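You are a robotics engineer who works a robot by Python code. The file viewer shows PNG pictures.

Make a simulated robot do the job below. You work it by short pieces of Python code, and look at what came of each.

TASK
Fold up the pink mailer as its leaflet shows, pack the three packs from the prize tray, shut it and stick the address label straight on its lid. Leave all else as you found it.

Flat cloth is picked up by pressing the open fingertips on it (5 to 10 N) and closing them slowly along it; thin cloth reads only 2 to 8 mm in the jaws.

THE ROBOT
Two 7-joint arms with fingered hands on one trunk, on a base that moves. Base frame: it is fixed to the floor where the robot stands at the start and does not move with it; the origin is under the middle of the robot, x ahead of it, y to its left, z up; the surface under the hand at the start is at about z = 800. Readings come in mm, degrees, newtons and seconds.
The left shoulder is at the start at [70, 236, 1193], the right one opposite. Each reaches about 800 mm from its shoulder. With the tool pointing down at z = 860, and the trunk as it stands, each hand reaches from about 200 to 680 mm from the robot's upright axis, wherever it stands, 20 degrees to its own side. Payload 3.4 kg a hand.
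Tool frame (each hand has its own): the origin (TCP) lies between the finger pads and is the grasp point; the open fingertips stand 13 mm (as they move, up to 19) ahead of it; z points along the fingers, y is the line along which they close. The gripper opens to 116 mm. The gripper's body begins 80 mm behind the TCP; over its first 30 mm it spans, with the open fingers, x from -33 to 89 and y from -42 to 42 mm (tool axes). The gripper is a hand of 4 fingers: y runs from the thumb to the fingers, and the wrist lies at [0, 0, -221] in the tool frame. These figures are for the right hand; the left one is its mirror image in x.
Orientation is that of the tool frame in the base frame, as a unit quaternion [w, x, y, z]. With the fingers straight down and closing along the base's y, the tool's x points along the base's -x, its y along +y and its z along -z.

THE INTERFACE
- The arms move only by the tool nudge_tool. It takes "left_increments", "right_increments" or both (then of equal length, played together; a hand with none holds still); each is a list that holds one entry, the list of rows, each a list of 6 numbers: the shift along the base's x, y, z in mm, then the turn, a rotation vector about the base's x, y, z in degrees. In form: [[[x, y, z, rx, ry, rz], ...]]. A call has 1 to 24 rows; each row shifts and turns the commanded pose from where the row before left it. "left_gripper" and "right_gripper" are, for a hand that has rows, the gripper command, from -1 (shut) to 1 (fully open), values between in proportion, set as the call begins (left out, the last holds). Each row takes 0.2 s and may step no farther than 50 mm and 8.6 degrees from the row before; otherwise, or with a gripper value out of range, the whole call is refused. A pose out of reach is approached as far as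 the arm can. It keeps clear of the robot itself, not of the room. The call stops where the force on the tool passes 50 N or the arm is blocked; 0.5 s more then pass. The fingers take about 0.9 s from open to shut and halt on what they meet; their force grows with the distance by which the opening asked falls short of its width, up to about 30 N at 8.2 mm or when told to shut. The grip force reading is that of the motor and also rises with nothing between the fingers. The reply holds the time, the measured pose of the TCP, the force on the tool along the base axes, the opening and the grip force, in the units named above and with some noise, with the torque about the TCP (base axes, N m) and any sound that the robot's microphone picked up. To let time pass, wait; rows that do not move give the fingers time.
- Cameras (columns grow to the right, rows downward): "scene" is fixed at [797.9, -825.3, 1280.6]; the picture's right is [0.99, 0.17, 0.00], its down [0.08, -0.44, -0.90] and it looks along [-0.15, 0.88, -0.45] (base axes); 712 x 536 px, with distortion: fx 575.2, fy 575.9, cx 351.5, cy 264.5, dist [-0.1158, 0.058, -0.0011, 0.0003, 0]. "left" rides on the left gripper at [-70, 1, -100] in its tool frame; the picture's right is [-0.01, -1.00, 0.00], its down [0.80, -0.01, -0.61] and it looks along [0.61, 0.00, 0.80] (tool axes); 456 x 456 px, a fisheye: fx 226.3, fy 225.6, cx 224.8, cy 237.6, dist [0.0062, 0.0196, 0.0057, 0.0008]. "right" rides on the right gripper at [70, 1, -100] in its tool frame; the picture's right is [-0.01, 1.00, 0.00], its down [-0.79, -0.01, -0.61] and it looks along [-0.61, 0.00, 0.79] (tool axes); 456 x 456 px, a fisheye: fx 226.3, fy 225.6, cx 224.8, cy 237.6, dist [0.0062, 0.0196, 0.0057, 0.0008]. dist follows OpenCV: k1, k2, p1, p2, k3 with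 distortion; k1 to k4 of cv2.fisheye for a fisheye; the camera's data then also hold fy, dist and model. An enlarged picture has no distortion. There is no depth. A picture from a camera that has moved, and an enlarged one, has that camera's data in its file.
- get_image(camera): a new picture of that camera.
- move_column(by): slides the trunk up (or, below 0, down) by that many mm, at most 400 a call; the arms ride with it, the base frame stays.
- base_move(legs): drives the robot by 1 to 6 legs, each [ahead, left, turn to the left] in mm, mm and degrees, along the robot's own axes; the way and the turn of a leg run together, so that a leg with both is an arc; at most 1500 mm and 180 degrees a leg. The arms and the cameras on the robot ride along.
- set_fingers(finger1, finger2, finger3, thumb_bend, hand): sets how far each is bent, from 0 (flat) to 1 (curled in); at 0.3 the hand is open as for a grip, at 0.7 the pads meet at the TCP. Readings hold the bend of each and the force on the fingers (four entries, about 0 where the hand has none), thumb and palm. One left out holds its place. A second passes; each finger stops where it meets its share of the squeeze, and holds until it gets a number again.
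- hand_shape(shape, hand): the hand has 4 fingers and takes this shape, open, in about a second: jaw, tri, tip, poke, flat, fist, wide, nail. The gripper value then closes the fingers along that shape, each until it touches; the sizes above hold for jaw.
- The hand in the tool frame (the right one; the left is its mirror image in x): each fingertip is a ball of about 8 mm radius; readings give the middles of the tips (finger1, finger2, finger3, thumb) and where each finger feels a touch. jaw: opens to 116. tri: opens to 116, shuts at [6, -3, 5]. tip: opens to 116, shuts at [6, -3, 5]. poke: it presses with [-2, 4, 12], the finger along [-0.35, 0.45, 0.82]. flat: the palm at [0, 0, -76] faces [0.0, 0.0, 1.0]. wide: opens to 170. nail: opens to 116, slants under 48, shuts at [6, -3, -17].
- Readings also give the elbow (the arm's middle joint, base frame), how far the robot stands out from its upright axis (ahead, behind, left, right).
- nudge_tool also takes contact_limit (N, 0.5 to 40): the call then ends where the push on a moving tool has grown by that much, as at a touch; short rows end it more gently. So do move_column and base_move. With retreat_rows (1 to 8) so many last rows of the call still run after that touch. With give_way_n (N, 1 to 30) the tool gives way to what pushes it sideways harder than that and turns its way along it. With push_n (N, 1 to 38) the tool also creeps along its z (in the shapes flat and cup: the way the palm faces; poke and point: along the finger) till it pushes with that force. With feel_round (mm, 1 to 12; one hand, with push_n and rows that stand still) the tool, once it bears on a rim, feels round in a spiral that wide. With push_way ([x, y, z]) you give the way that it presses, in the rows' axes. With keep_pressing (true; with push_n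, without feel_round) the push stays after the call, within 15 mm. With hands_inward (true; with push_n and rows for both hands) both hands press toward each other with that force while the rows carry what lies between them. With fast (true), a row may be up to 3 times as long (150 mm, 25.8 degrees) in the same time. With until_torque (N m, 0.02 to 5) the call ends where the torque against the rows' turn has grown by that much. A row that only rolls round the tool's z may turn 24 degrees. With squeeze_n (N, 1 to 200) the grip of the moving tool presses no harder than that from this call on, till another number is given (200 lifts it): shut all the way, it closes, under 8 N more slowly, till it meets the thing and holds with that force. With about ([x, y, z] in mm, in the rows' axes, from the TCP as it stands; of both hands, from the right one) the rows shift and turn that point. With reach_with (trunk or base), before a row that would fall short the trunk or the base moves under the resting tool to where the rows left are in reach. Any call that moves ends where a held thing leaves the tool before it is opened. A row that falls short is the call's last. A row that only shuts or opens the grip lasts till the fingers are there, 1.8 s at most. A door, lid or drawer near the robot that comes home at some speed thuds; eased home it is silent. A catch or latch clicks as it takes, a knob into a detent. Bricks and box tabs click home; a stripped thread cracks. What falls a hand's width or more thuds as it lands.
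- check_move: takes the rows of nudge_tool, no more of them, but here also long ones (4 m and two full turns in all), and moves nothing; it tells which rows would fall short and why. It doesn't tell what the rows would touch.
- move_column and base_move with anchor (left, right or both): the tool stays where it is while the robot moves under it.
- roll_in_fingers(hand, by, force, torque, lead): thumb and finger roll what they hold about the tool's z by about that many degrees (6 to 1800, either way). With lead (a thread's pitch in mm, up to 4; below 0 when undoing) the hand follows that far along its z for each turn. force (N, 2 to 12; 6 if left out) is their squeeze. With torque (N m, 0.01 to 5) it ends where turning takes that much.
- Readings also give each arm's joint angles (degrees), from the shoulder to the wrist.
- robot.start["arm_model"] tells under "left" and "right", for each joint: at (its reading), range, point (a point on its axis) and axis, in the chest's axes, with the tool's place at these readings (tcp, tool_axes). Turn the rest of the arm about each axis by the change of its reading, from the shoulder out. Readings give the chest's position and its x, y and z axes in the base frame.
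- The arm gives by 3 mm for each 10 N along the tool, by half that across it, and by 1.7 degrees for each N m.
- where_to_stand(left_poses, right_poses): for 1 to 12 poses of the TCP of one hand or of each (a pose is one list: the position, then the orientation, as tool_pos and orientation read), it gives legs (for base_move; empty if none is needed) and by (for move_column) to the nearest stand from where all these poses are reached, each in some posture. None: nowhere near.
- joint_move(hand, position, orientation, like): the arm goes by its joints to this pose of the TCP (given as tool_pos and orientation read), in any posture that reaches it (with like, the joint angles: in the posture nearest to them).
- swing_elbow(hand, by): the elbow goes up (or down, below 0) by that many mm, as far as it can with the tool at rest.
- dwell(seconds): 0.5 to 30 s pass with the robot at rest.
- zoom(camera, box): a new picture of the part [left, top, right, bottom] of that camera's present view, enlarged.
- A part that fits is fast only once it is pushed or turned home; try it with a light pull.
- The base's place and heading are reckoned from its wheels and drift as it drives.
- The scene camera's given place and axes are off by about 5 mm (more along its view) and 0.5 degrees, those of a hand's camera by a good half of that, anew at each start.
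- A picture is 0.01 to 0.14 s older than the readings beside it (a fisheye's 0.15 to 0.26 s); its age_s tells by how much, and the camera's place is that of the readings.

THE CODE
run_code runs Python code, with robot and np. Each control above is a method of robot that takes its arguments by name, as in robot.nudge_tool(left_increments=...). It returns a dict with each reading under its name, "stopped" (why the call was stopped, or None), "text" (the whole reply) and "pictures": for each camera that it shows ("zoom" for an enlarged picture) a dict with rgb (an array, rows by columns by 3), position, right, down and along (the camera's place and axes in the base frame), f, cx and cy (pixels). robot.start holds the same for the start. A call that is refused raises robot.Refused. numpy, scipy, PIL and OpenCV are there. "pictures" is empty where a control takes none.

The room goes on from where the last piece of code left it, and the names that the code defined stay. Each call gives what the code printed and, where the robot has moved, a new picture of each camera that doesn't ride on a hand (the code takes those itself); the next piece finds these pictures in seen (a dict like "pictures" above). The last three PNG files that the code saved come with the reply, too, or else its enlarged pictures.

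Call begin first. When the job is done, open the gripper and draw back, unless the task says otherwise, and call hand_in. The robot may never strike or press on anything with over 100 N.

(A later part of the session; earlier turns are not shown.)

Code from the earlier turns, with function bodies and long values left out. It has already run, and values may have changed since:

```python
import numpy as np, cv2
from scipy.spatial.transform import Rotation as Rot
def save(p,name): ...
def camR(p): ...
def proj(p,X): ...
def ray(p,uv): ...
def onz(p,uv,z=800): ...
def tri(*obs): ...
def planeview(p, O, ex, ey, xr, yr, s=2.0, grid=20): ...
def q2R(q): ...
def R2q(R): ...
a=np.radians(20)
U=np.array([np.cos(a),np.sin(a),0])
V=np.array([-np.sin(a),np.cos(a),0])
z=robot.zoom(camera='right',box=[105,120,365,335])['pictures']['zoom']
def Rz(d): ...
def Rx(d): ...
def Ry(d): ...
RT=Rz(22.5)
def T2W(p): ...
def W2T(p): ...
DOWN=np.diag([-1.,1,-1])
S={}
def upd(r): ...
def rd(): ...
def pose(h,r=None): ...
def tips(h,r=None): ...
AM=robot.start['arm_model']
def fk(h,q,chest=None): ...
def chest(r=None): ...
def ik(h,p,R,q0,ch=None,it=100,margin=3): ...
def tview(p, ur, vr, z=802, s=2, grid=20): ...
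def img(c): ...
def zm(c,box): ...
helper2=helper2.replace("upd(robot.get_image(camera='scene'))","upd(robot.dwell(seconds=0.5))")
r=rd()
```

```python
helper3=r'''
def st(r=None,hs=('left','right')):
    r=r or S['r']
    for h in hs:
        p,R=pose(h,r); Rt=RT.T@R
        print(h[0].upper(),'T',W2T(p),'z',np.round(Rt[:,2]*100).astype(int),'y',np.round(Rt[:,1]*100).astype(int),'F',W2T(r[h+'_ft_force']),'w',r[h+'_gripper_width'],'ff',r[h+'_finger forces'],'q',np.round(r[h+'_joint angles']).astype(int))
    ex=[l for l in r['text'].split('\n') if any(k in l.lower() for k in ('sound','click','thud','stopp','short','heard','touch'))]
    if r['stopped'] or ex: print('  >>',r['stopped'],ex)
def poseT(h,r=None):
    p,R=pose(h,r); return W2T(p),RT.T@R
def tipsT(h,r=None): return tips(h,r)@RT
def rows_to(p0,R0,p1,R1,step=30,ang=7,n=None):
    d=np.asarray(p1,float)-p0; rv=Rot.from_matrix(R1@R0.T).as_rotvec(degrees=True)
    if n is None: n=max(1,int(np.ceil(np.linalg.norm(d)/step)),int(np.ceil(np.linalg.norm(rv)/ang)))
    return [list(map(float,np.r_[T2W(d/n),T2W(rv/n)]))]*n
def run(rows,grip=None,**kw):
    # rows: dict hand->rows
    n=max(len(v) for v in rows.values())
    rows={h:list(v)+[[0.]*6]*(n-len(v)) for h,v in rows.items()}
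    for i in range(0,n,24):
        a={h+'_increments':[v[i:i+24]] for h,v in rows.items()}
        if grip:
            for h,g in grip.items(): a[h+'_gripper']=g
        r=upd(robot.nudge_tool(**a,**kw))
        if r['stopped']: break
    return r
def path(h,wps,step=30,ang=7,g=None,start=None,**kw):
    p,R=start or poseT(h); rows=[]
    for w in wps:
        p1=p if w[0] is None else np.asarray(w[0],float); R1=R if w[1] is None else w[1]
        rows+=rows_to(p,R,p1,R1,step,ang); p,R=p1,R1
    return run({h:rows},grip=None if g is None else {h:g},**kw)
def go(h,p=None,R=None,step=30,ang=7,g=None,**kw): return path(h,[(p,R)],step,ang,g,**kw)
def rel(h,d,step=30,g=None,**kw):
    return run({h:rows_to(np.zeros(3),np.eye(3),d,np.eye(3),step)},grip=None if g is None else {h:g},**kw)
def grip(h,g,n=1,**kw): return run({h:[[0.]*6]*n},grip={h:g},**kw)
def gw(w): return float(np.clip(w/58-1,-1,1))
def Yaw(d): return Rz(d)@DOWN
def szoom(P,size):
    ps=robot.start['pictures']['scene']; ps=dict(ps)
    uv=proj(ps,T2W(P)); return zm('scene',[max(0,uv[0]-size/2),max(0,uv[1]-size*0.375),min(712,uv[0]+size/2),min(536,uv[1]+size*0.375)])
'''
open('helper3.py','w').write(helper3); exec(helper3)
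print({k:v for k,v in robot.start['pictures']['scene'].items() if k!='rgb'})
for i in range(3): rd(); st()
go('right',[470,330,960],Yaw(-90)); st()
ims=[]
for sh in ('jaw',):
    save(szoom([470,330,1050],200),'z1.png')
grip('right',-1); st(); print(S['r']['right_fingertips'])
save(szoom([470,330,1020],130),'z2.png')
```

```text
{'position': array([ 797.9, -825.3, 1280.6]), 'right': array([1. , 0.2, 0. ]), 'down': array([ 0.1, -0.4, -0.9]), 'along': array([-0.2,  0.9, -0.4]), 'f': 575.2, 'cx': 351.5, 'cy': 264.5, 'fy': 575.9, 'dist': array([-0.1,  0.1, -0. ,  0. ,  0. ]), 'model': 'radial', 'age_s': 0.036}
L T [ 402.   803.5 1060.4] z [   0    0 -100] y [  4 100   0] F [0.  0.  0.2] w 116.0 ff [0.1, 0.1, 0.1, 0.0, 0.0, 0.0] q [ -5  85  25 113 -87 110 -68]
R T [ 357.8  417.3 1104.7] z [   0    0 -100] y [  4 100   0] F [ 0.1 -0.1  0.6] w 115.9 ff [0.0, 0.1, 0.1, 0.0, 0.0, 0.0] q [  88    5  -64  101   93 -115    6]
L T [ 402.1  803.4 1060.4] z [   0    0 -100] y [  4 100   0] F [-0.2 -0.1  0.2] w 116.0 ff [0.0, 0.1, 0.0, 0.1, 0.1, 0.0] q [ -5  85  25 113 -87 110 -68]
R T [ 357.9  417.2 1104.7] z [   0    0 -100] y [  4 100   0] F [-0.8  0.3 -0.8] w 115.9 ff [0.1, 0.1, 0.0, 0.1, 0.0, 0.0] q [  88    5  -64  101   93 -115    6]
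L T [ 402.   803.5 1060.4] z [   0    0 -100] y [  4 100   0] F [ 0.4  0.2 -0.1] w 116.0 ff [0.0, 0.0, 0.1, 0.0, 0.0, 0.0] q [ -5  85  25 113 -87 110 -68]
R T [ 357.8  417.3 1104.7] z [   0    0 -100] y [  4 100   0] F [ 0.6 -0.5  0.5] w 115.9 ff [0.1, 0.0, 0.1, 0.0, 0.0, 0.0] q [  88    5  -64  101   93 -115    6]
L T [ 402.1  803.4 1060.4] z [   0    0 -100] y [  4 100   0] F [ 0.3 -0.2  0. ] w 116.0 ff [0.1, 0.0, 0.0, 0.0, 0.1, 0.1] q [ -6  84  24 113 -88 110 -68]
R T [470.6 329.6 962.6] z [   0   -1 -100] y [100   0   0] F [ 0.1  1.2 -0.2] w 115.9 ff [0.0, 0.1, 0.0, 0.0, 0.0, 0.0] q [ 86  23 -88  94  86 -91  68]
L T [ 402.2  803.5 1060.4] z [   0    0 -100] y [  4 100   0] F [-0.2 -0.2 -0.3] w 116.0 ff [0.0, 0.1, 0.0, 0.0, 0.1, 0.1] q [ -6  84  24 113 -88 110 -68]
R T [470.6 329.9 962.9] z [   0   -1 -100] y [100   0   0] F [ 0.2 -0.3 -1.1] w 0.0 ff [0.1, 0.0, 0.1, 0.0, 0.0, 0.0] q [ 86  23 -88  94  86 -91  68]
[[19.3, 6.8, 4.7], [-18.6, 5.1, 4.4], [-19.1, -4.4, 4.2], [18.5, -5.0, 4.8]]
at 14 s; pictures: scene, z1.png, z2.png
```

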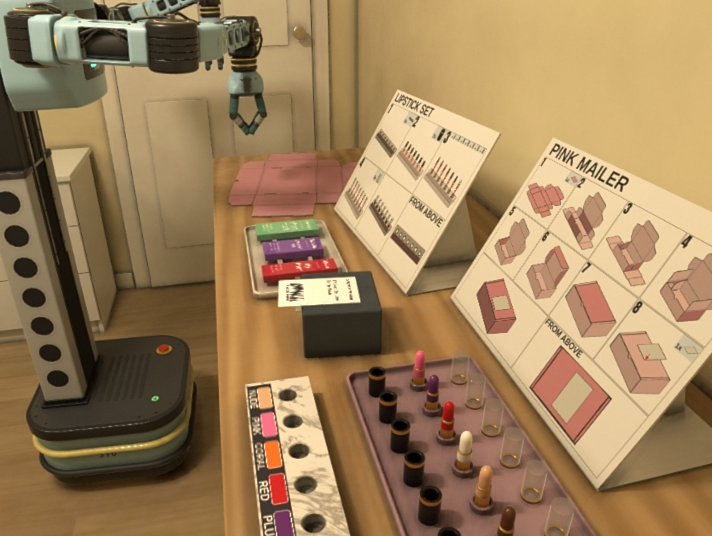

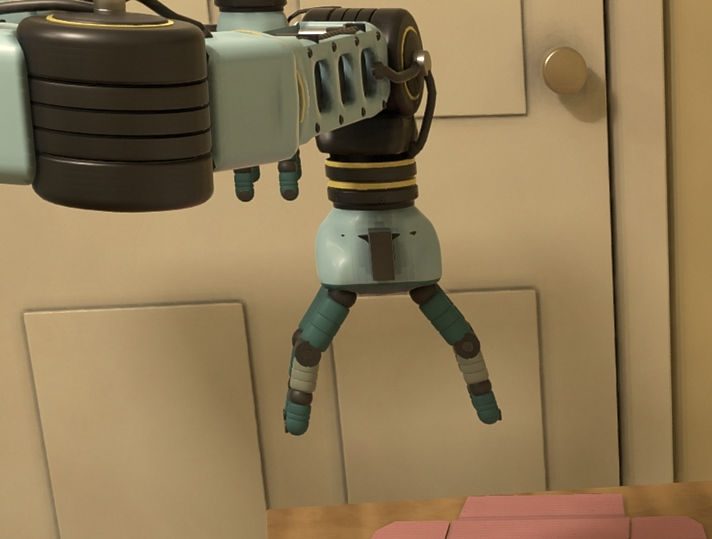

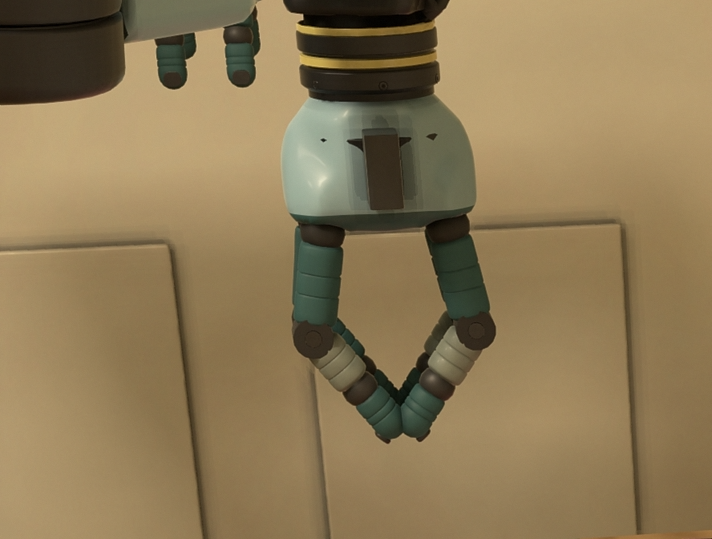

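```python
def prof(h='right',label=''):
    p,R=pose(h); z=szoom(W2T(p)+[0,0,45],125)
    im=planeview(z,p+R[:,0]*-19,R[:,1],-R[:,2],(-110,110),(-35,130),s=1.6,grid=20)
    cv2.putText(im,label,(120,30),0,.6,(255,255,255),2)
    return im
def sheet(ims,nc=3):
    while len(ims)%nc: ims=ims+[np.zeros_like(ims[0])]
    return np.vstack([np.hstack(ims[i:i+nc]) for i in range(0,len(ims),nc)])
ims=[prof(label='jaw shut')]
for b in (0,0.15,0.45,0.55,0.62):
    r=upd(robot.set_fingers(hand='right',finger1=b,finger2=b,finger3=b,thumb_bend=b)); print(b,r['right_fingertips'],r['right_bend'])
    ims.append(prof(label='bend %.2f'%b))
for b in (0.7,0.85,1.0):
    r=upd(robot.set_fingers(hand='right',finger1=b,finger2=b,finger3=0,thumb_bend=0)); print(b,r['right_fingertips'],r['right_bend'])
    ims.append(prof(label='bend %.2f'%b))
save(sheet(ims),'a.png')
ims=[]
for sh in ('flat','poke','fist','tip','nail'):
    r=upd(robot.hand_shape(shape=sh,hand='right')); print(sh,r['right_fingertips'],r['right_bend']); ims.append(prof(label=sh))
for w in (48,30,12,0):
    r=grip('right',gw(w),n=3); print(w,r['right_fingertips'],r['right_bend'],r['right_gripper_width']); ims.append(prof(label='nail %d'%w))
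save(sheet(ims),'b.png')
```

```text
0 [[19.0, 63.5, 3.8], [-18.9, 63.7, 4.1], [-18.9, -63.2, 4.1], [19.8, -91.7, -10.5]] [0.31, 0.32, 0.32, 0.0]
0.15 [[18.7, 80.5, -2.4], [-19.1, 79.1, -2.3], [-18.5, -78.9, -2.7], [19.5, -80.6, -2.0]] [0.15, 0.16, 0.16, 0.15]
0.45 [[18.4, 51.6, 6.3], [-18.9, 53.1, 6.5], [-19.2, -53.1, 6.3], [18.9, -44.7, 3.6]] [0.4, 0.39, 0.39, 0.45]
0.55 [[19.0, 31.1, 5.0], [-18.8, 29.9, 4.3], [-19.6, -29.6, 3.9], [19.5, -29.8, 4.0]] [0.54, 0.55, 0.55, 0.55]
0.62 [[19.3, 20.0, 5.3], [-18.8, 20.2, 5.5], [-19.6, -20.0, 5.0], [19.5, -19.8, 4.2]] [0.62, 0.62, 0.62, 0.61]
0.7 [[18.8, 9.6, 5.4], [-18.5, 8.7, 4.8], [-18.3, -74.1, -1.9], [19.5, -92.0, -10.4]] [0.69, 0.7, 0.22, 0.0]
0.85 [[18.7, -12.3, -12.6], [-18.2, -12.8, -13.5], [-18.9, -92.0, -10.5], [19.5, -92.0, -10.4]] [0.84, 0.84, 0.0, 0.0]
1.0 [[19.6, -22.0, -38.8], [-18.9, -21.4, -39.9], [-18.5, -93.8, -11.1], [19.5, -92.0, -10.4]] [0.98, 0.99, 0.0, 0.0]
flat [[19.3, 25.7, 15.4], [-19.0, 8.4, 13.0], [-19.6, -16.3, 14.3], [18.6, 15.0, 4.4]] [0.54, 0.66, 0.6, 0.0]
poke [[18.4, 10.7, -18.5], [-19.0, 12.9, -16.8], [-19.7, -11.6, -19.6], [1.6, 1.9, 5.7]] [0.74, 0.73, 0.74, 0.29]
fist [[19.4, -14.7, 0.9], [-19.1, 10.4, 12.2], [-18.9, 3.5, 6.0], [7.7, -2.0, 6.2]] [0.79, 0.65, 0.74, 0.7]
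tip [[18.8, 47.1, 10.5], [-19.6, 49.1, 10.0], [-18.8, -44.8, 10.1], [17.2, -60.6, 7.2]] [0.42, 0.41, 0.44, 0.3]
nail [[19.3, 66.4, 3.1], [-19.1, 66.1, 5.2], [-19.2, -66.7, 5.1], [18.5, -66.2, 5.1]] [0.3, 0.3, 0.3, 0.29]
48 [[19.0, 27.6, -13.7], [-18.3, 28.1, -14.2], [-19.1, -27.6, -14.1], [19.0, -28.6, -14.1]] [0.58, 0.58, 0.58, 0.48] 47.7
30 [[19.8, 22.8, -17.6], [-19.2, 23.3, -17.9], [-19.2, -22.8, -17.2], [18.5, -22.8, -16.6]] [0.63, 0.64, 0.64, 0.48] 30.1
12 [[19.4, 14.0, -18.1], [-20.0, 14.1, -17.1], [-20.0, -14.3, -18.1], [19.2, -14.0, -17.2]] [0.72, 0.72, 0.72, 0.48] 11.6
0 [[19.0, 4.7, -18.5], [-18.6, 5.5, -19.0], [-18.6, -4.2, -17.5], [19.0, -4.0, -19.2]] [0.77, 0.77, 0.77, 0.57] 0.0
at 36 s; pictures: scene, a.png, b.png
```

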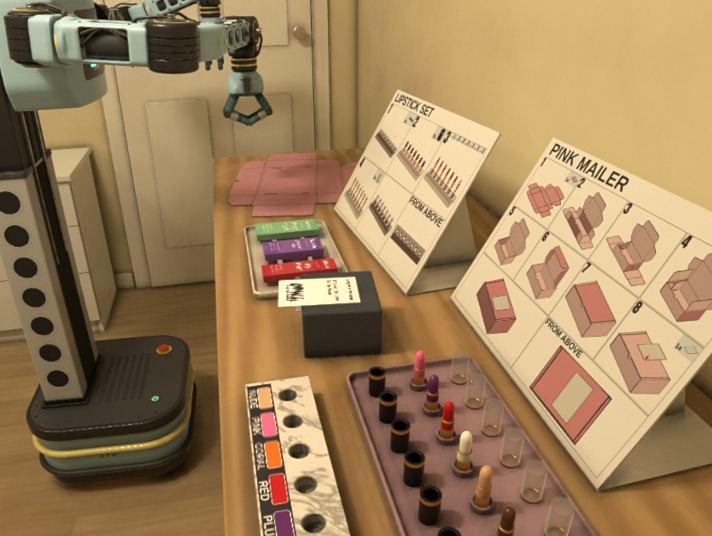

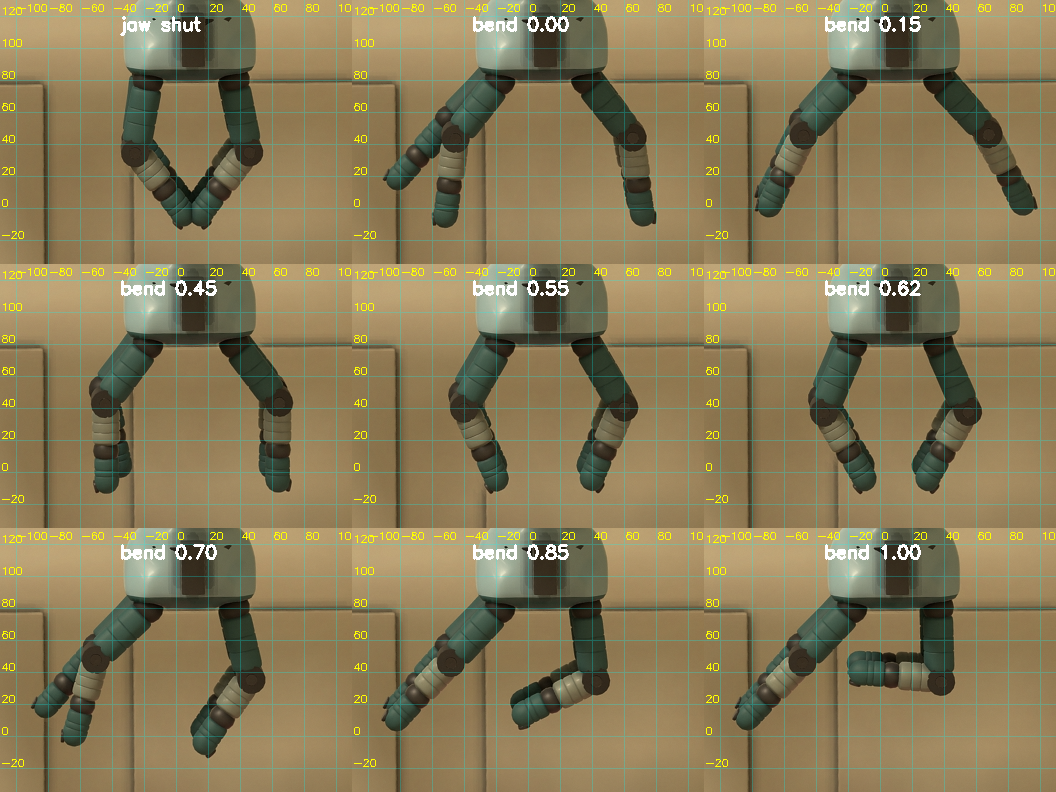

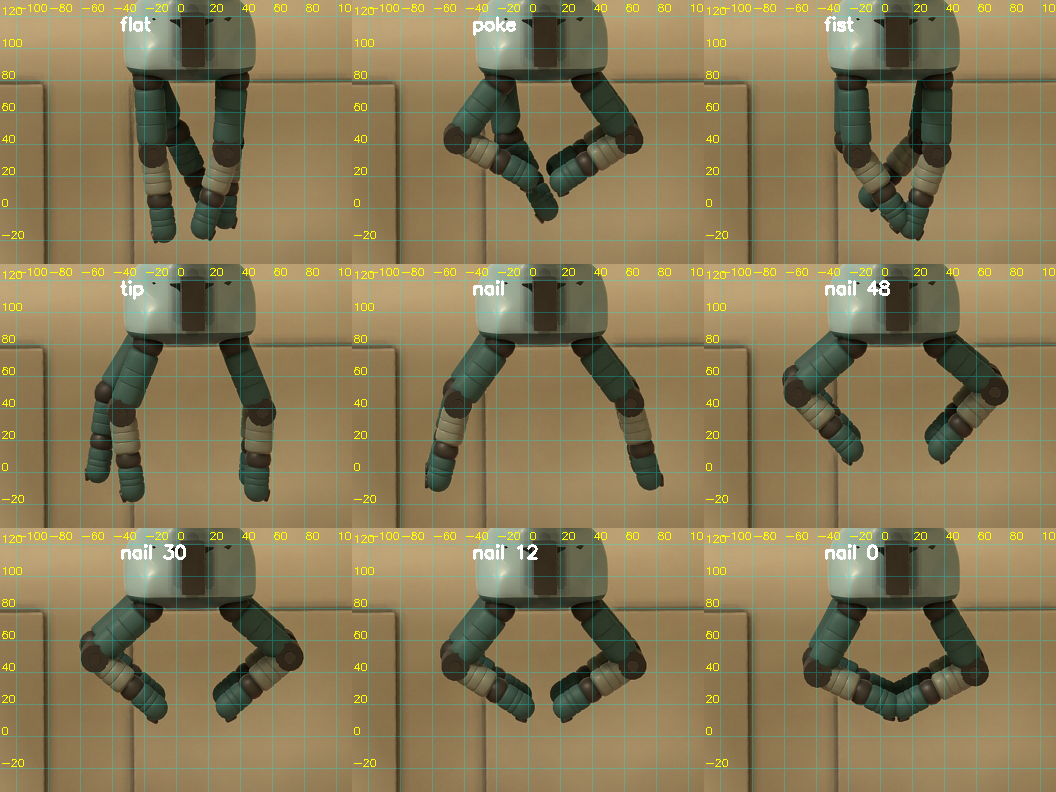

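```python
robot.hand_shape(shape='jaw',hand='right'); rd()
views={}
def shot(h,name):
    rd(); p=img(h); views[name]=(h,p,pose(h)); return p
go('right',[470,380,990],Yaw(0),g=1); st(hs=['right']); p=shot('right','r0')
save(tview(p,(340,920),(90,690),s=1.6,grid=50),'a.png')
go('right',[520,380,990],Yaw(-90)); st(hs=['right']); p=shot('right','r1')
go('right',[560,380,990],Yaw(-170)); st(hs=['right']); p=shot('right','r2')
save(tview(p,(340,920),(90,690),s=1.6,grid=50),'b.png')
save(np.hstack([views[k][1]['rgb'] for k in ('r0','r1','r2')]),'c.png')
```

```text
R T [469.8 378.7 988.8] z [  -1    0 -100] y [  0 100   0] F [-0.2 -0.9  0.3] w 114.9 ff [0.0, 0.0, 0.1, 0.0, 0.1, 0.0] q [ 87  14 -86  87  87 -94 -19]
R T [519.3 381.9 990.3] z [   0   -1 -100] y [100   0   0] F [-0.1  0.4  0.2] w 114.9 ff [0.0, 0.0, 0.0, 0.0, 0.0, 0.1] q [ 87   8 -84  72  85 -94  61]
R T [559.4 380.4 988.1] z [   0    0 -100] y [ 17 -98   0] F [-0.3  1.1  0.1] w 114.9 ff [0.0, 0.0, 0.0, 0.1, 0.1, 0.1] q [ 88   1 -83  56  85 -95 131]
at 48 s; pictures: scene, a.png, b.png, c.png
```

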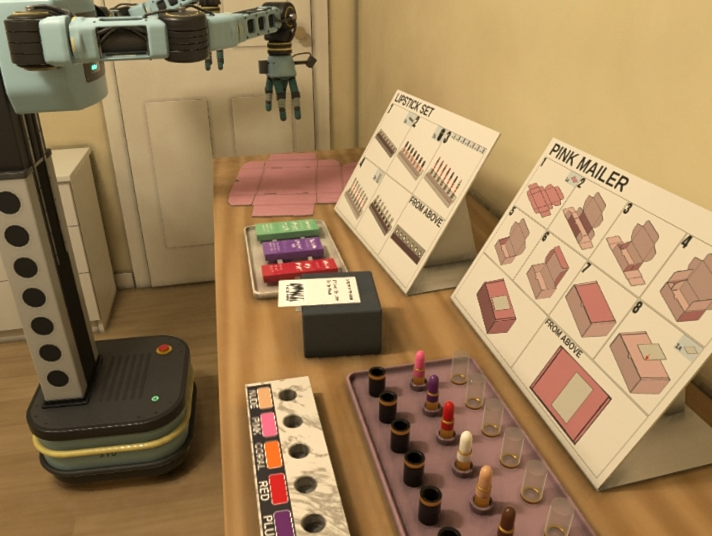

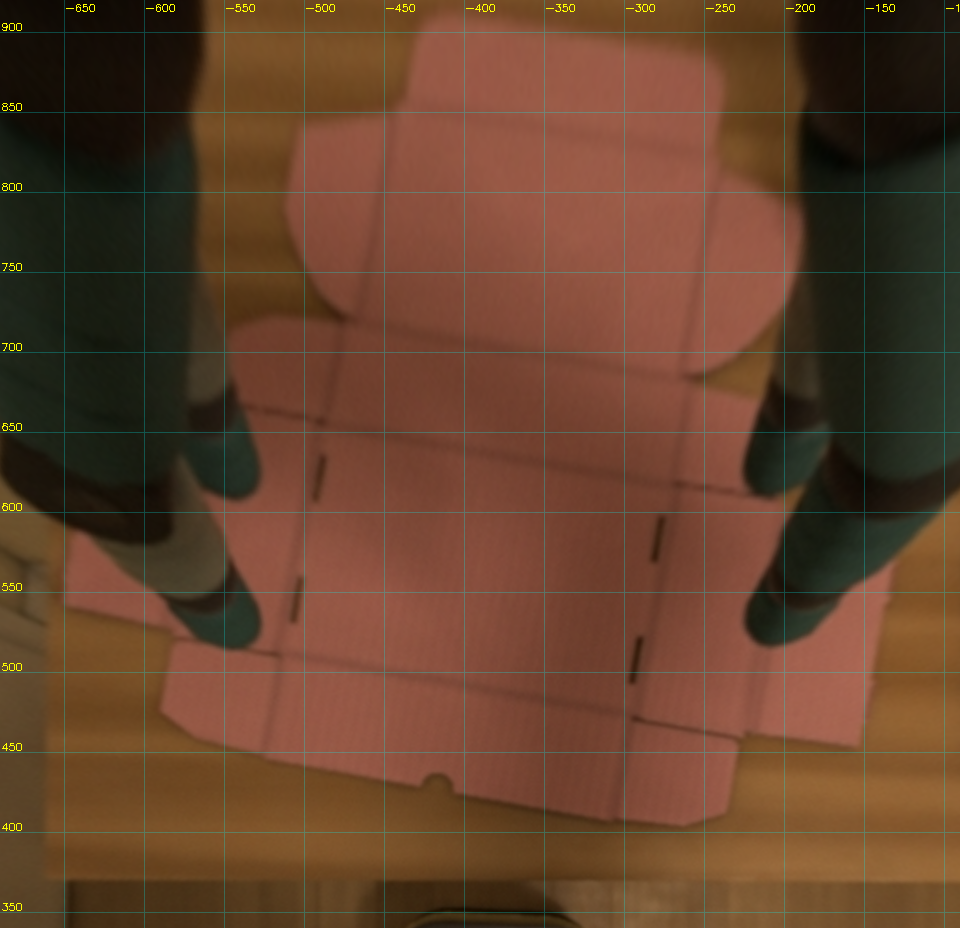

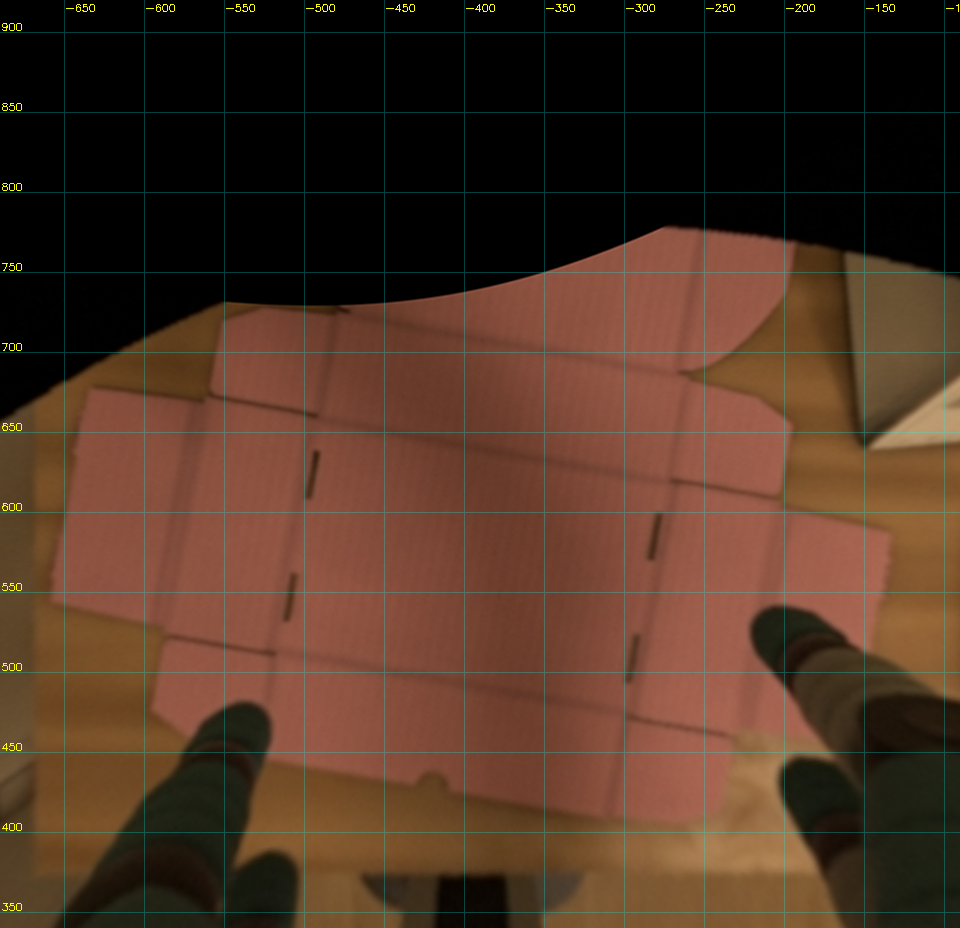

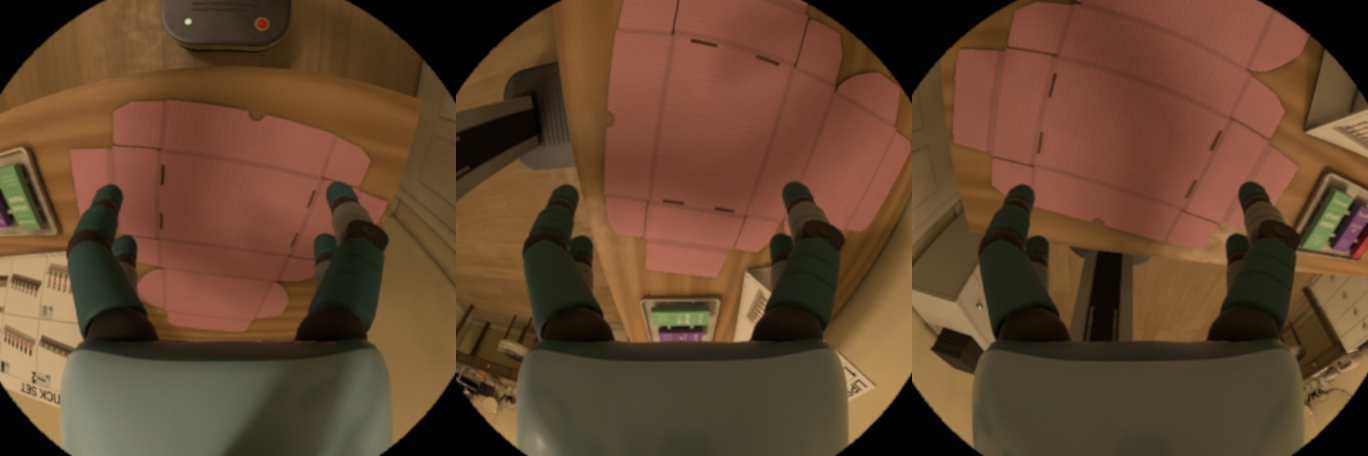

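```python
go('right',[570,390,920],Yaw(-170)); shot('right','r3')
go('right',[560,390,920],Yaw(-90)); shot('right','r4')
go('right',[520,390,920],Yaw(0)); shot('right','r5')
go('right',[520,360,960],Yaw(80)); shot('right','r6')
go('right',[420,130,1000],Yaw(0)); st()
go('left',[560,420,990],Yaw(0)); shot('left','l0'); st(hs=['left'])
go('left',[560,400,920],Yaw(0)); shot('left','l1')
go('left',[560,400,920],Yaw(90)); shot('left','l2')
go('left',[540,420,990],Yaw(90)); shot('left','l3')
go('left',[500,400,960],Yaw(175)); shot('left','l4'); st(hs=['left'])
go('left',[540,420,960],Yaw(-80)); shot('left','l5'); st(hs=['left'])
save(sheet([views[k][1]['rgb'] for k in ('r3','r4','r5','r6','l0','l1','l2','l3','l4','l5')],4),'c.png')
```

```text
L T [ 402.1  803.  1060.4] z [   0    0 -100] y [  4 100   0] F [ 0.7 -0.5  0.5] w 116.0 ff [0.0, 0.1, 0.1, 0.0, 0.0, 0.0] q [ -5  86  25 112 -86 110 -68]
R T [422.4 128.3 998.9] z [   1    0 -100] y [  0 100   0] F [ 0.4 -0.7  0.2] w 114.9 ff [0.0, 0.1, 0.0, 0.0, 0.0, 0.0] q [ 92  64 -86 117  93 -94 -39]
L T [ 521.5  512.2 1009.4] z [   0    0 -100] y [  1 100   0] F [-0.1 -0.9  1. ] w 116.0 ff [0.1, 0.1, 0.1, 0.0, 0.1, 0.1] q [-66 146  66  92 -70  79 -36]
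L T [ 517.6  501.9 1003. ] z [   2   -1 -100] y [-31  95  -1] F [-0.7 -0.4 -0.4] w 116.0 ff [0.0, 0.0, 0.0, 0.1, 0.0, 0.0] q [-65 147  64  94 -70  76 -16]
L T [ 517.6  501.9 1003. ] z [   2   -1 -100] y [-31  95  -1] F [-0.4  0.5  0.3] w 116.0 ff [0.0, 0.0, 0.1, 0.0, 0.0, 0.1] q [-65 147  64  94 -70  76 -16]
at 73 s; pictures: scene, c.png
```

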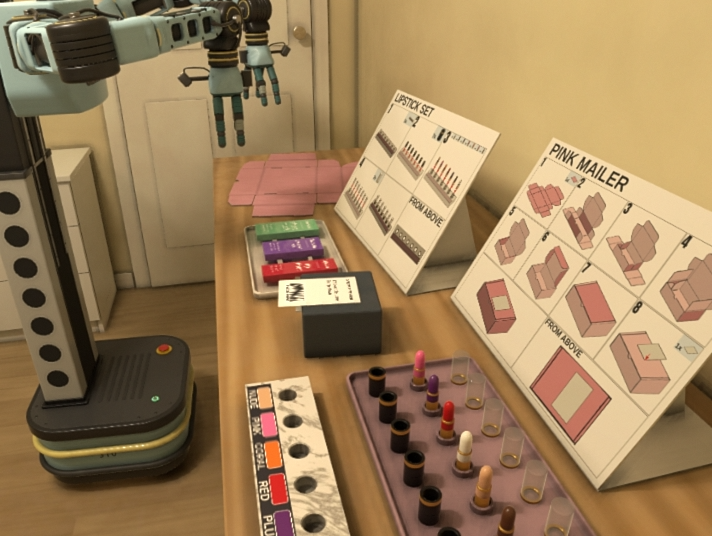

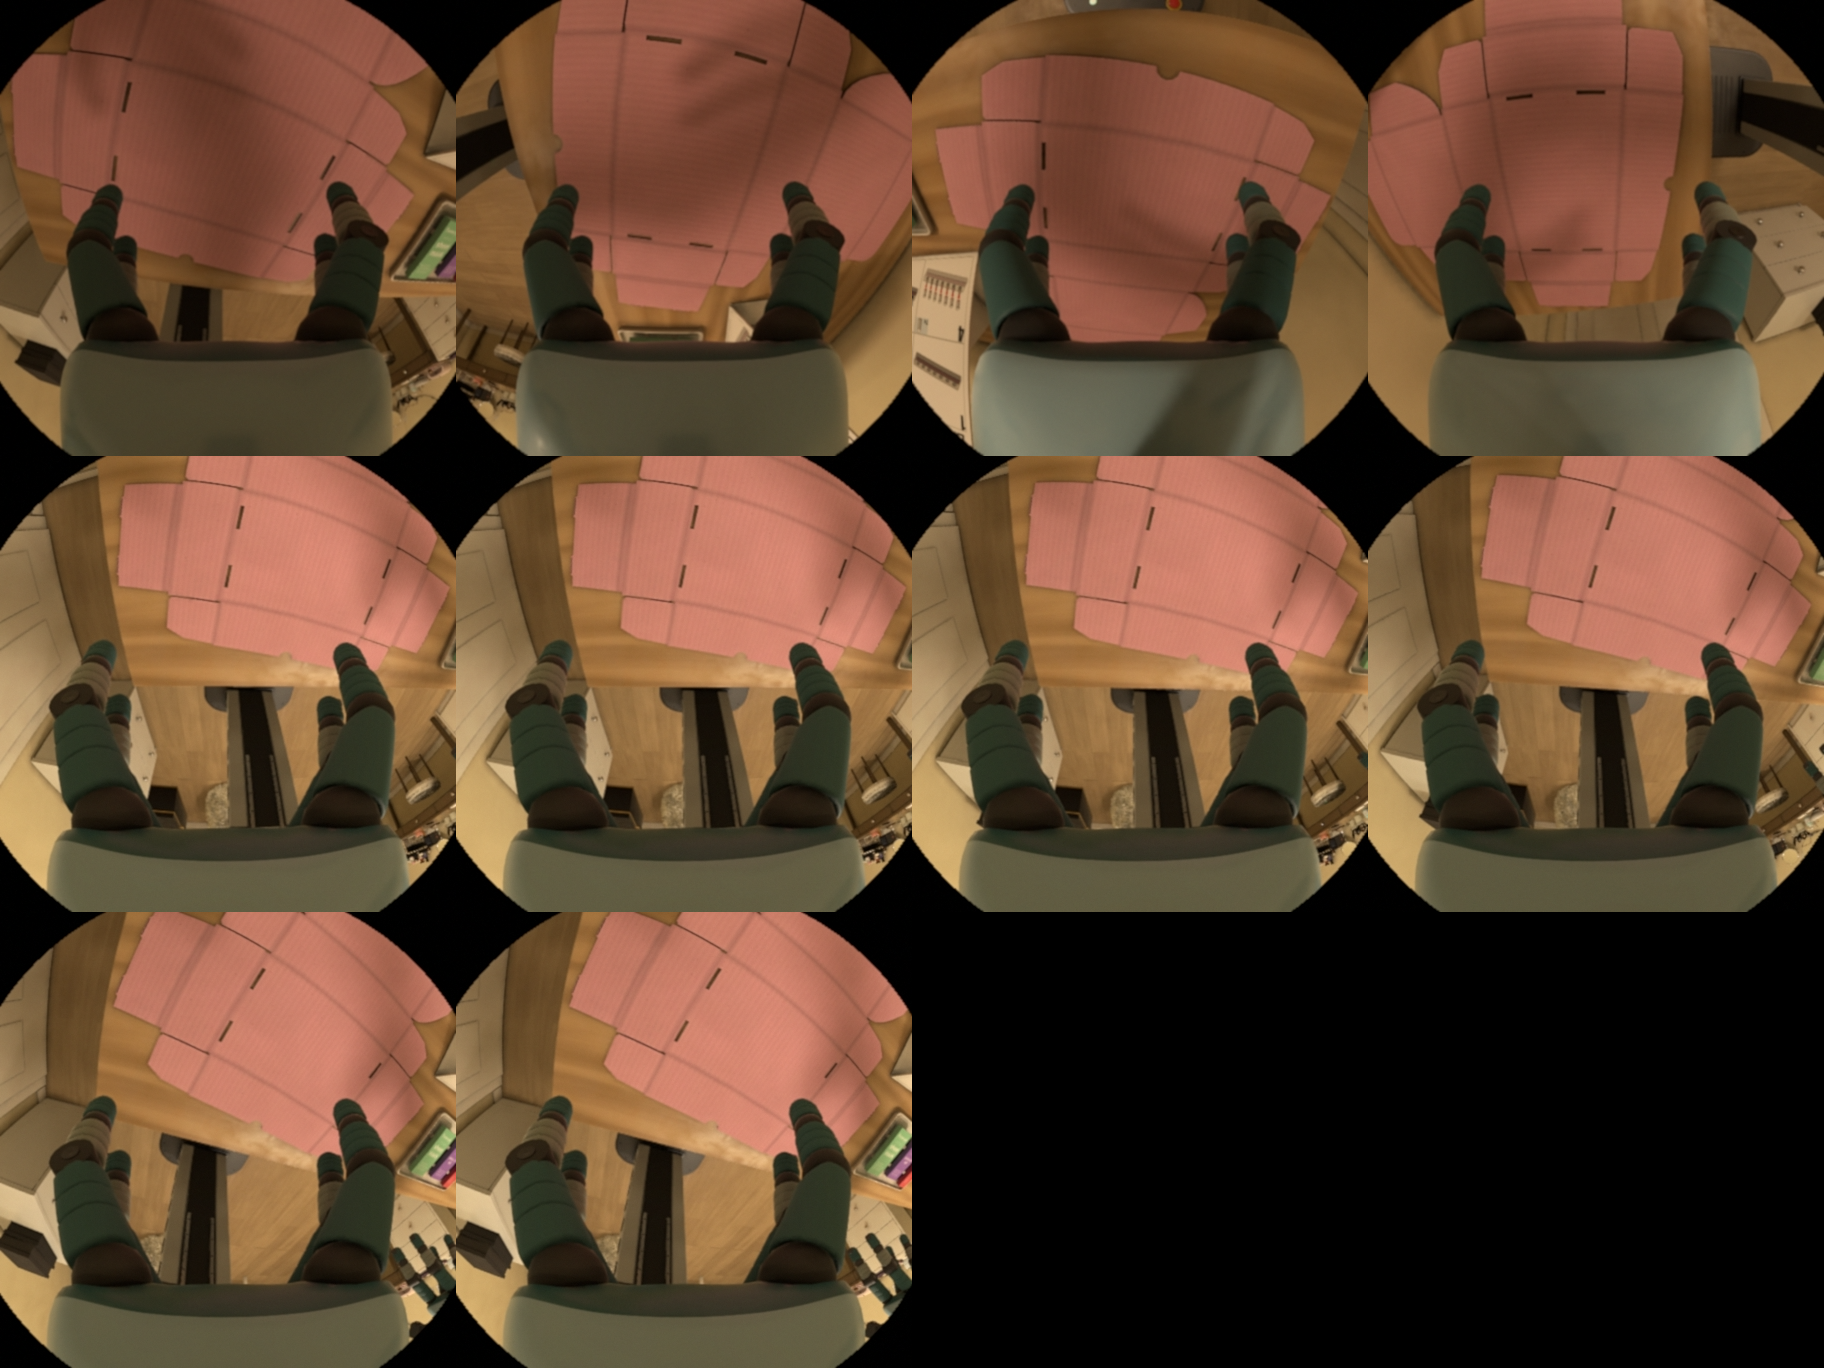

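```python
helper3=helper3.replace("        if r['stopped']: break\n","        if r['stopped']: print('STOP:',r['stopped']); break\n")
helper3+=r'''
def jm(h,p,R,like=None):
    kw={} if like is None else {'like':[float(x) for x in like]}
    return upd(robot.joint_move(hand=h,position=[float(x) for x in T2W(p)],orientation=R2q(RT@R),**kw))
def chk(h,p,R):
    p0,R0=poseT(h); rows=rows_to(p0,R0,p,R,n=1) 
    return robot.check_move(**{h+'_increments':[rows]})['text']
'''
open('helper3.py','w').write(helper3); exec(helper3)
rd()
try:
    r=jm('left',[480,560,1020],Yaw(0),like=[80,40,-92,95,-95,85,-30]); print(r['text'])
except robot.Refused as e: print('refused',e)
st()
```

```text
t: 77.6
left_tool_pos: [228.7, 700.5, 1019.5]
left_orientation: [-0.002, -0.196, 0.981, 0.0]
left_ft_force: [-0.4, 0.1, 0.4]
left_torque: [0.03, -0.03, -0.02]
left_gripper_width: 116.0
left_grasp_force: 0.1
left_shape: jaw
left_bend: [0.3, 0.3, 0.3, 0.3]
left_finger forces: [0.0, 0.0, 0.0, 0.0, 0.1, 0.0]
left_fingertips: [[-19.4, 65.7, 5.2], [19.5, 66.8, 4.6], [18.6, -65.9, 5.4], [-19.2, -66.5, 5.5]]
left_joint angles: [89.2, 49.5, -81.0, 106.0, -88.1, 98.2, -30.8]
left_elbow: [-30.6, 857.0, 1201.7]
right_tool_pos: [342.0, 280.7, 999.5]
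right_orientation: [0.003, -0.198, 0.98, -0.001]
right_ft_force: [0.2, 0.1, 0.6]
right_torque: [0.01, -0.02, 0.01]
right_gripper_width: 114.9
right_grasp_force: 0.0
right_shape: jaw
right_bend: [0.3, 0.3, 0.3, 0.31]
right_finger forces: [0.0, 0.1, 0.0, 0.0, 0.0, 0.0]
right_fingertips: [[19.2, 65.9, 4.9], [-18.7, 66.0, 5.1], [-18.6, -66.1, 5.1], [17.6, -65.4, 4.1]]
right_joint angles: [90.0, 64.3, -85.5, 117.8, 91.7, -93.8, -39.3]
right_elbow: [225.4, -5.0, 1199.3]
trunk travel left (down, up): [-697.0, 243.0]
robot x, y, heading: [-135.0, 366.6, 20.0]
stands out: [557.0, 263.0, 493.0, 536.0]
chest position: [-134.2, 364.6, 1197.1]
chest axes: [[0.9395, 0.3424, -0.0027], [-0.3424, 0.9396, 0.0003], [0.0026, 0.0007, 1.0]]
L T [ 479.4  559.7 1019.5] z [   0    0 -100] y [  0 100   0] F [-0.3  0.2  0.4] w 116.0 ff [0.0, 0.0, 0.0, 0.0, 0.1, 0.0] q [ 89  50 -81 106 -88  98 -31]
R T [423.4 128.5 999.5] z [   1    0 -100] y [ -1 100   0] F [0.2 0.  0.6] w 114.9 ff [0.0, 0.1, 0.0, 0.0, 0.0, 0.0] q [ 90  64 -86 118  92 -94 -39]
at 78 s; pictures: scene
```

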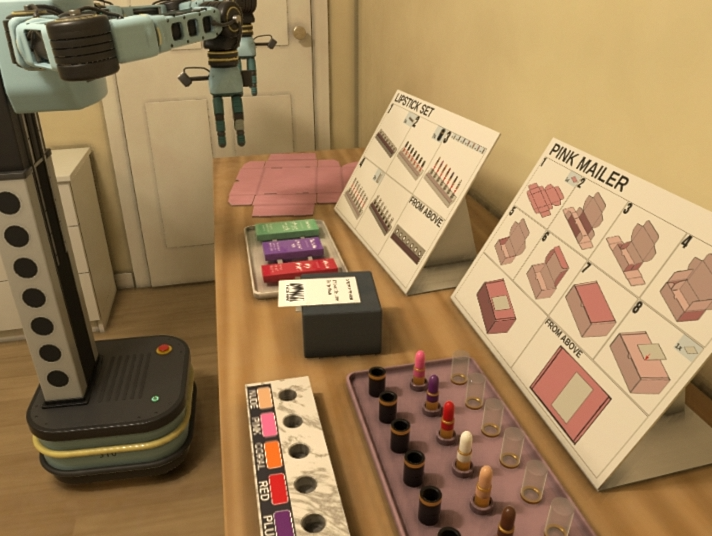

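```python
go('left',[560,400,920],Yaw(0)); shot('left','l1'); st(hs=['left'])
go('left',[560,400,930],Yaw(90)); shot('left','l2')
go('left',[540,420,1000],Yaw(90)); shot('left','l3')
go('left',[500,400,960],Yaw(175)); shot('left','l5'); st(hs=['left'])
go('left',[520,420,960],Yaw(40))
go('left',[540,420,960],Yaw(-80)); shot('left','l6'); st(hs=['left'])
go('left',[540,560,980],Yaw(0))
slots0=np.array([[622,491],[545,505],[583,279],[507,292]],float)
def findslot(p,c):
    s=4; im=tview(p,(c[0]-24,c[0]+24),(c[1]-14,c[1]+14),z=802,s=s,grid=0).astype(float)
    g=im[...,0]; bg=np.median(g); m=(g<bg*0.8).astype(np.uint8)
    n,lab,stt,cen=cv2.connectedComponentsWithStats(m)
    best=None
    for i in range(1,n):
        x,y,w,h_,a=stt[i]
        if 22*s<h_<36*s and w<13*s and x>0 and y>0 and x+w<g.shape[1] and y+h_<g.shape[0]:
            mm=cv2.dilate((lab==i).astype(np.uint8),np.ones((3,3)))>0
            wt=np.clip(bg*0.9-g,0,None)*mm; yy,xx=np.mgrid[:g.shape[0],:g.shape[1]]
            best=(c[0]+24-(wt*yy).sum()/wt.sum()/s, c[1]+14-(wt*xx).sum()/wt.sum()/s)
    return best
obs=[]
for k,(h,p,ps_) in views.items():
    out=[]
    for j,c in enumerate(slots0):
        f=findslot(p,c)
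        out.append(None if f is None else np.round(f,1).tolist())
        if f is not None: obs.append((k,j,proj(p,T2W([f[0],f[1],802]))))
    print(k,out)
```

```text
L T [559.9 399.1 918.4] z [   0    0 -100] y [  0 100   0] F [ 0.5 -0.3  0.2] w 116.0 ff [0.0, 0.0, 0.0, 0.1, 0.0, 0.0] q [ 82  11 -88  65 -98  87 -34]
L T [500.3 401.1 957.6] z [   0    0 -100] y [  -9 -100    0] F [ 0.   0.1 -1.4] w 116.0 ff [0.0, 0.0, 0.0, 0.0, 0.0, 0.1] q [  80   19  -80   86 -100   96  153]
L T [538.7 421.7 960.9] z [   0    0 -100] y [98 18  0] F [-0.8 -0.   0.6] w 116.0 ff [0.0, 0.0, 0.1, 0.1, 0.1, 0.0] q [  86   19  -87   77  -94   91 -109]
r0 [[623.4, 490.7], [544.6, 505.2], [582.9, 279.0], [508.2, 292.6]]
r1 [[621.9, 493.5], [545.7, 507.1], [582.6, 281.1], [507.9, 294.2]]
r2 [[624.8, 494.7], [546.5, 509.0], [584.2, 281.0], [508.9, 294.7]]
r3 [[624.7, 493.5], [546.9, 507.8], [585.5, 281.1], [509.7, 294.9]]
r4 [[622.8, 494.4], [546.4, 508.3], [582.9, 283.0], [508.2, 296.1]]
r5 [[626.0, 490.7], None, [581.9, 279.3], [508.0, 293.0]]
r6 [[622.7, 491.5], [547.6, 504.7], [583.7, 279.1], [508.9, 292.6]]
l0 [[630.1, 494.8], [550.5, 509.7], [589.5, 275.8], [512.9, 290.5]]
l1 [[627.0, 497.9], [546.8, 512.7], [585.9, 275.8], [507.9, 290.0]]
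l2 [[626.9, 497.4], [546.8, 512.5], [584.4, 278.3], [507.2, 292.3]]
l3 [[626.2, 495.9], [547.0, 510.7], [584.6, 278.1], [508.2, 291.9]]
l4 [[629.7, 494.3], [550.4, 509.3], [588.3, 276.5], None]
l5 [[627.5, 493.8], [547.9, 509.3], [586.4, 274.0], [508.5, 288.4]]
l6 [[630.1, 495.1], [551.5, 509.3], [588.9, 273.1], [510.3, 287.7]]
at 101 s; pictures: scene
```

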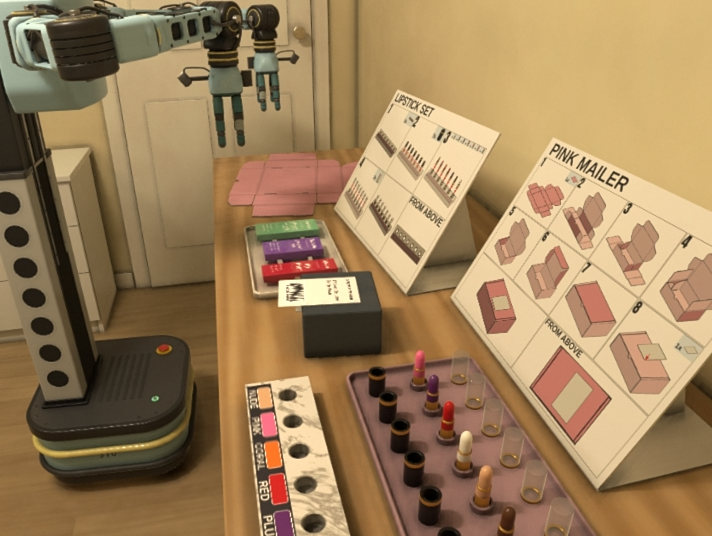

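```python
def touch(h,d,lim=3,step=2):
    r=rel(h,d,step=step,contact_limit=lim); return r
go('left',[560,420,850],Yaw(0),g=gw(40)); rd()
r=touch('left',[0,0,-45],3); r=rd(); st(hs=['left']); print(tipsT('left'))
rel('left',[0,0,30]); go('left',[420,600,835],Yaw(0))
r=touch('left',[0,0,-30],3); r=rd(); st(hs=['left']); print(tipsT('left'))
rel('left',[0,0,30]); go('left',[500,620,950],Yaw(0))
go('right',[500,300,960],Yaw(0)); go('right',[560,370,850],Yaw(0),g=gw(40)); rd()
r=touch('right',[0,0,-45],3); r=rd(); st(hs=['right']); print(tipsT('right'))
rel('right',[0,0,100])
```

```text
STOP: stopped in row 18 (left hand): the force on the tool changed by as much as was asked; the commanded pose now lies on the row's line, as far along as the tool got
L T [561.4 421.1 817.6] z [   0    0 -100] y [  0 100   0] F [ 0.1  0.5 -0.2] w 38.9 ff [0.0, 0.1, 0.1, 0.0, 0.0, 0.1] q [  72   11  -91   58 -103   77  -38]
[[580.8 449.9 812.5]
 [542.7 448.8 812.5]
 [542.4 393.9 812.3]
 [580.9 393.1 811.6]]
STOP: stopped in row 15 (left hand): the force on the tool changed by as much as was asked; the commanded pose now lies on the row's line, as far along as the tool got
L T [418.8 599.7 813.7] z [   0    0 -100] y [  0 100   0] F [ 0.8 -0.5  2.7] w 40.1 ff [0.9, 0.4, 0.3, 0.0, 0.0, 0.0] q [  68   60  -94  114 -111   73  -30]
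  >> None ['left_touch: [[-19.0, 31.3, 14.3], -, [17.6, -31.1, 13.6], -]']
[[438.2 628.5 808.6]
 [400.1 627.4 808.6]
 [399.7 572.5 808.4]
 [438.1 570.9 808.7]]
STOP: stopped in row 18 (right hand): the force on the tool changed by as much as was asked; the commanded pose now lies on the row's line, as far along as the tool got
R T [561.7 371.3 817.4] z [   0    0 -100] y [  0 100   0] F [-0.2 -0.8  0.3] w 40.3 ff [0.0, 0.0, 0.1, 0.0, 0.0, 0.0] q [ 72  -2 -91  44  77 -77 -44]
[[543.1 399.4 812.1]
 [580.4 399.5 813. ]
 [580.9 343.2 812.3]
 [541.9 343.7 812.5]]
at 129 s; pictures: scene
```

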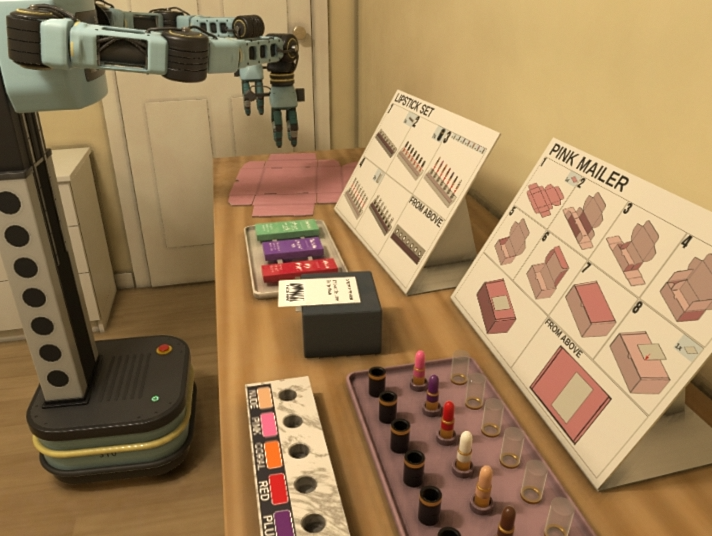

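```python
from scipy.optimize import least_squares
def corr(p,h,x,toolR=None):
    # x: 3 shift + 3 rot in the camera's own axes
    q=dict(p); C=camR(p)
    q['position']=np.asarray(p['position'])+C.T@x[:3]
    C2=Rot.from_rotvec(np.radians(x[3:6])).as_matrix()@C
    q['right'],q['down'],q['along']=C2
    return q
def res(x):
    out=[]; names=list(views)
    for k,j,uv in obs:
        h,p,_=views[k]; xc=x[:6] if h=='right' else x[6:12]
        P=W2T(onz(corr(p,h,xc),uv,802))
        out+=list(P[:2]-x[12+2*j:14+2*j])
    out+=list(x[:3]/3)+list(x[3:6]/0.3)+list(x[6:9]/3)+list(x[9:12]/0.3)
    return np.array(out)
x0=np.r_[np.zeros(12),slots0.ravel()]
s=least_squares(res,x0); np.set_printoptions(precision=2); print(s.x[:6],s.x[6:12]); print(s.x[12:].reshape(4,2)); print(np.std(res(s.x)[:-12]))
np.set_printoptions(precision=1)
CAL={'right':s.x[:6].copy(),'left':s.x[6:12].copy()}
sl=s.x[12:].reshape(4,2); c0=sl.mean(0); d=(sl[0]+sl[1]-sl[2]-sl[3])/2; ang0=np.degrees(np.arctan2(-d[0],d[1])); print(c0,np.linalg.norm(d),ang0,np.linalg.norm(sl[0]-sl[1]))
def img(c):
    p=robot.get_image(camera=c)['pictures'][c]
    return corr(p,c,CAL[c]) if c in CAL else p
def zm(c,box):
    p=robot.zoom(camera=c,box=[int(b) for b in box])['pictures']['zoom']
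    return corr(p,c,CAL[c]) if c in CAL else p
BOX={'c':np.r_[c0,800.],'a':ang0}
def B2T(p): return BOX['c']+np.asarray(p,float)@Rz(BOX['a']).T
def T2B(p): return (np.asarray(p,float)-BOX['c'])@Rz(BOX['a'])
def bview(p,xr,yr,z=3,s=2,grid=20):
    R=RT@Rz(BOX['a'])
    return planeview(p,T2W(BOX['c'])+[0,0,z],-R[:,1],R[:,0],(-yr[1],-yr[0]),xr,s=s,grid=grid)
save(bview(corr(views['r2'][1],'right',CAL['right']),(-160,200),(-270,270),s=2.4),'a.png')
go('right',[690,380,960],Yaw(-100),g=1); rd(); p=img('right'); st(hs=['right'])
save(bview(p,(40,360),(-200,200),s=3),'b.png')
```

```text
[ 1.58  1.18 -1.68  0.07  0.17 -0.23] [ 0.49 -3.25  7.3   0.31 -0.02 -0.39]
[[625.63 492.87]
 [547.98 507.61]
 [584.04 279.11]
 [508.61 293.26]]
0.8168209716932222
[566.6 393.2] 217.84836990983413 -10.709563676016582 79.03492204532985
R T [609.3 376.1 932.2] z [   0    0 -100] y [60 80  0] F [-0.5 -0.9 -0.2] w 115.2 ff [0.0, 0.0, 0.0, 0.1, 0.0, 0.0] q [ 83 -18 -75  13  72 -87 -24]
at 131 s; pictures: scene, a.png, b.png
```

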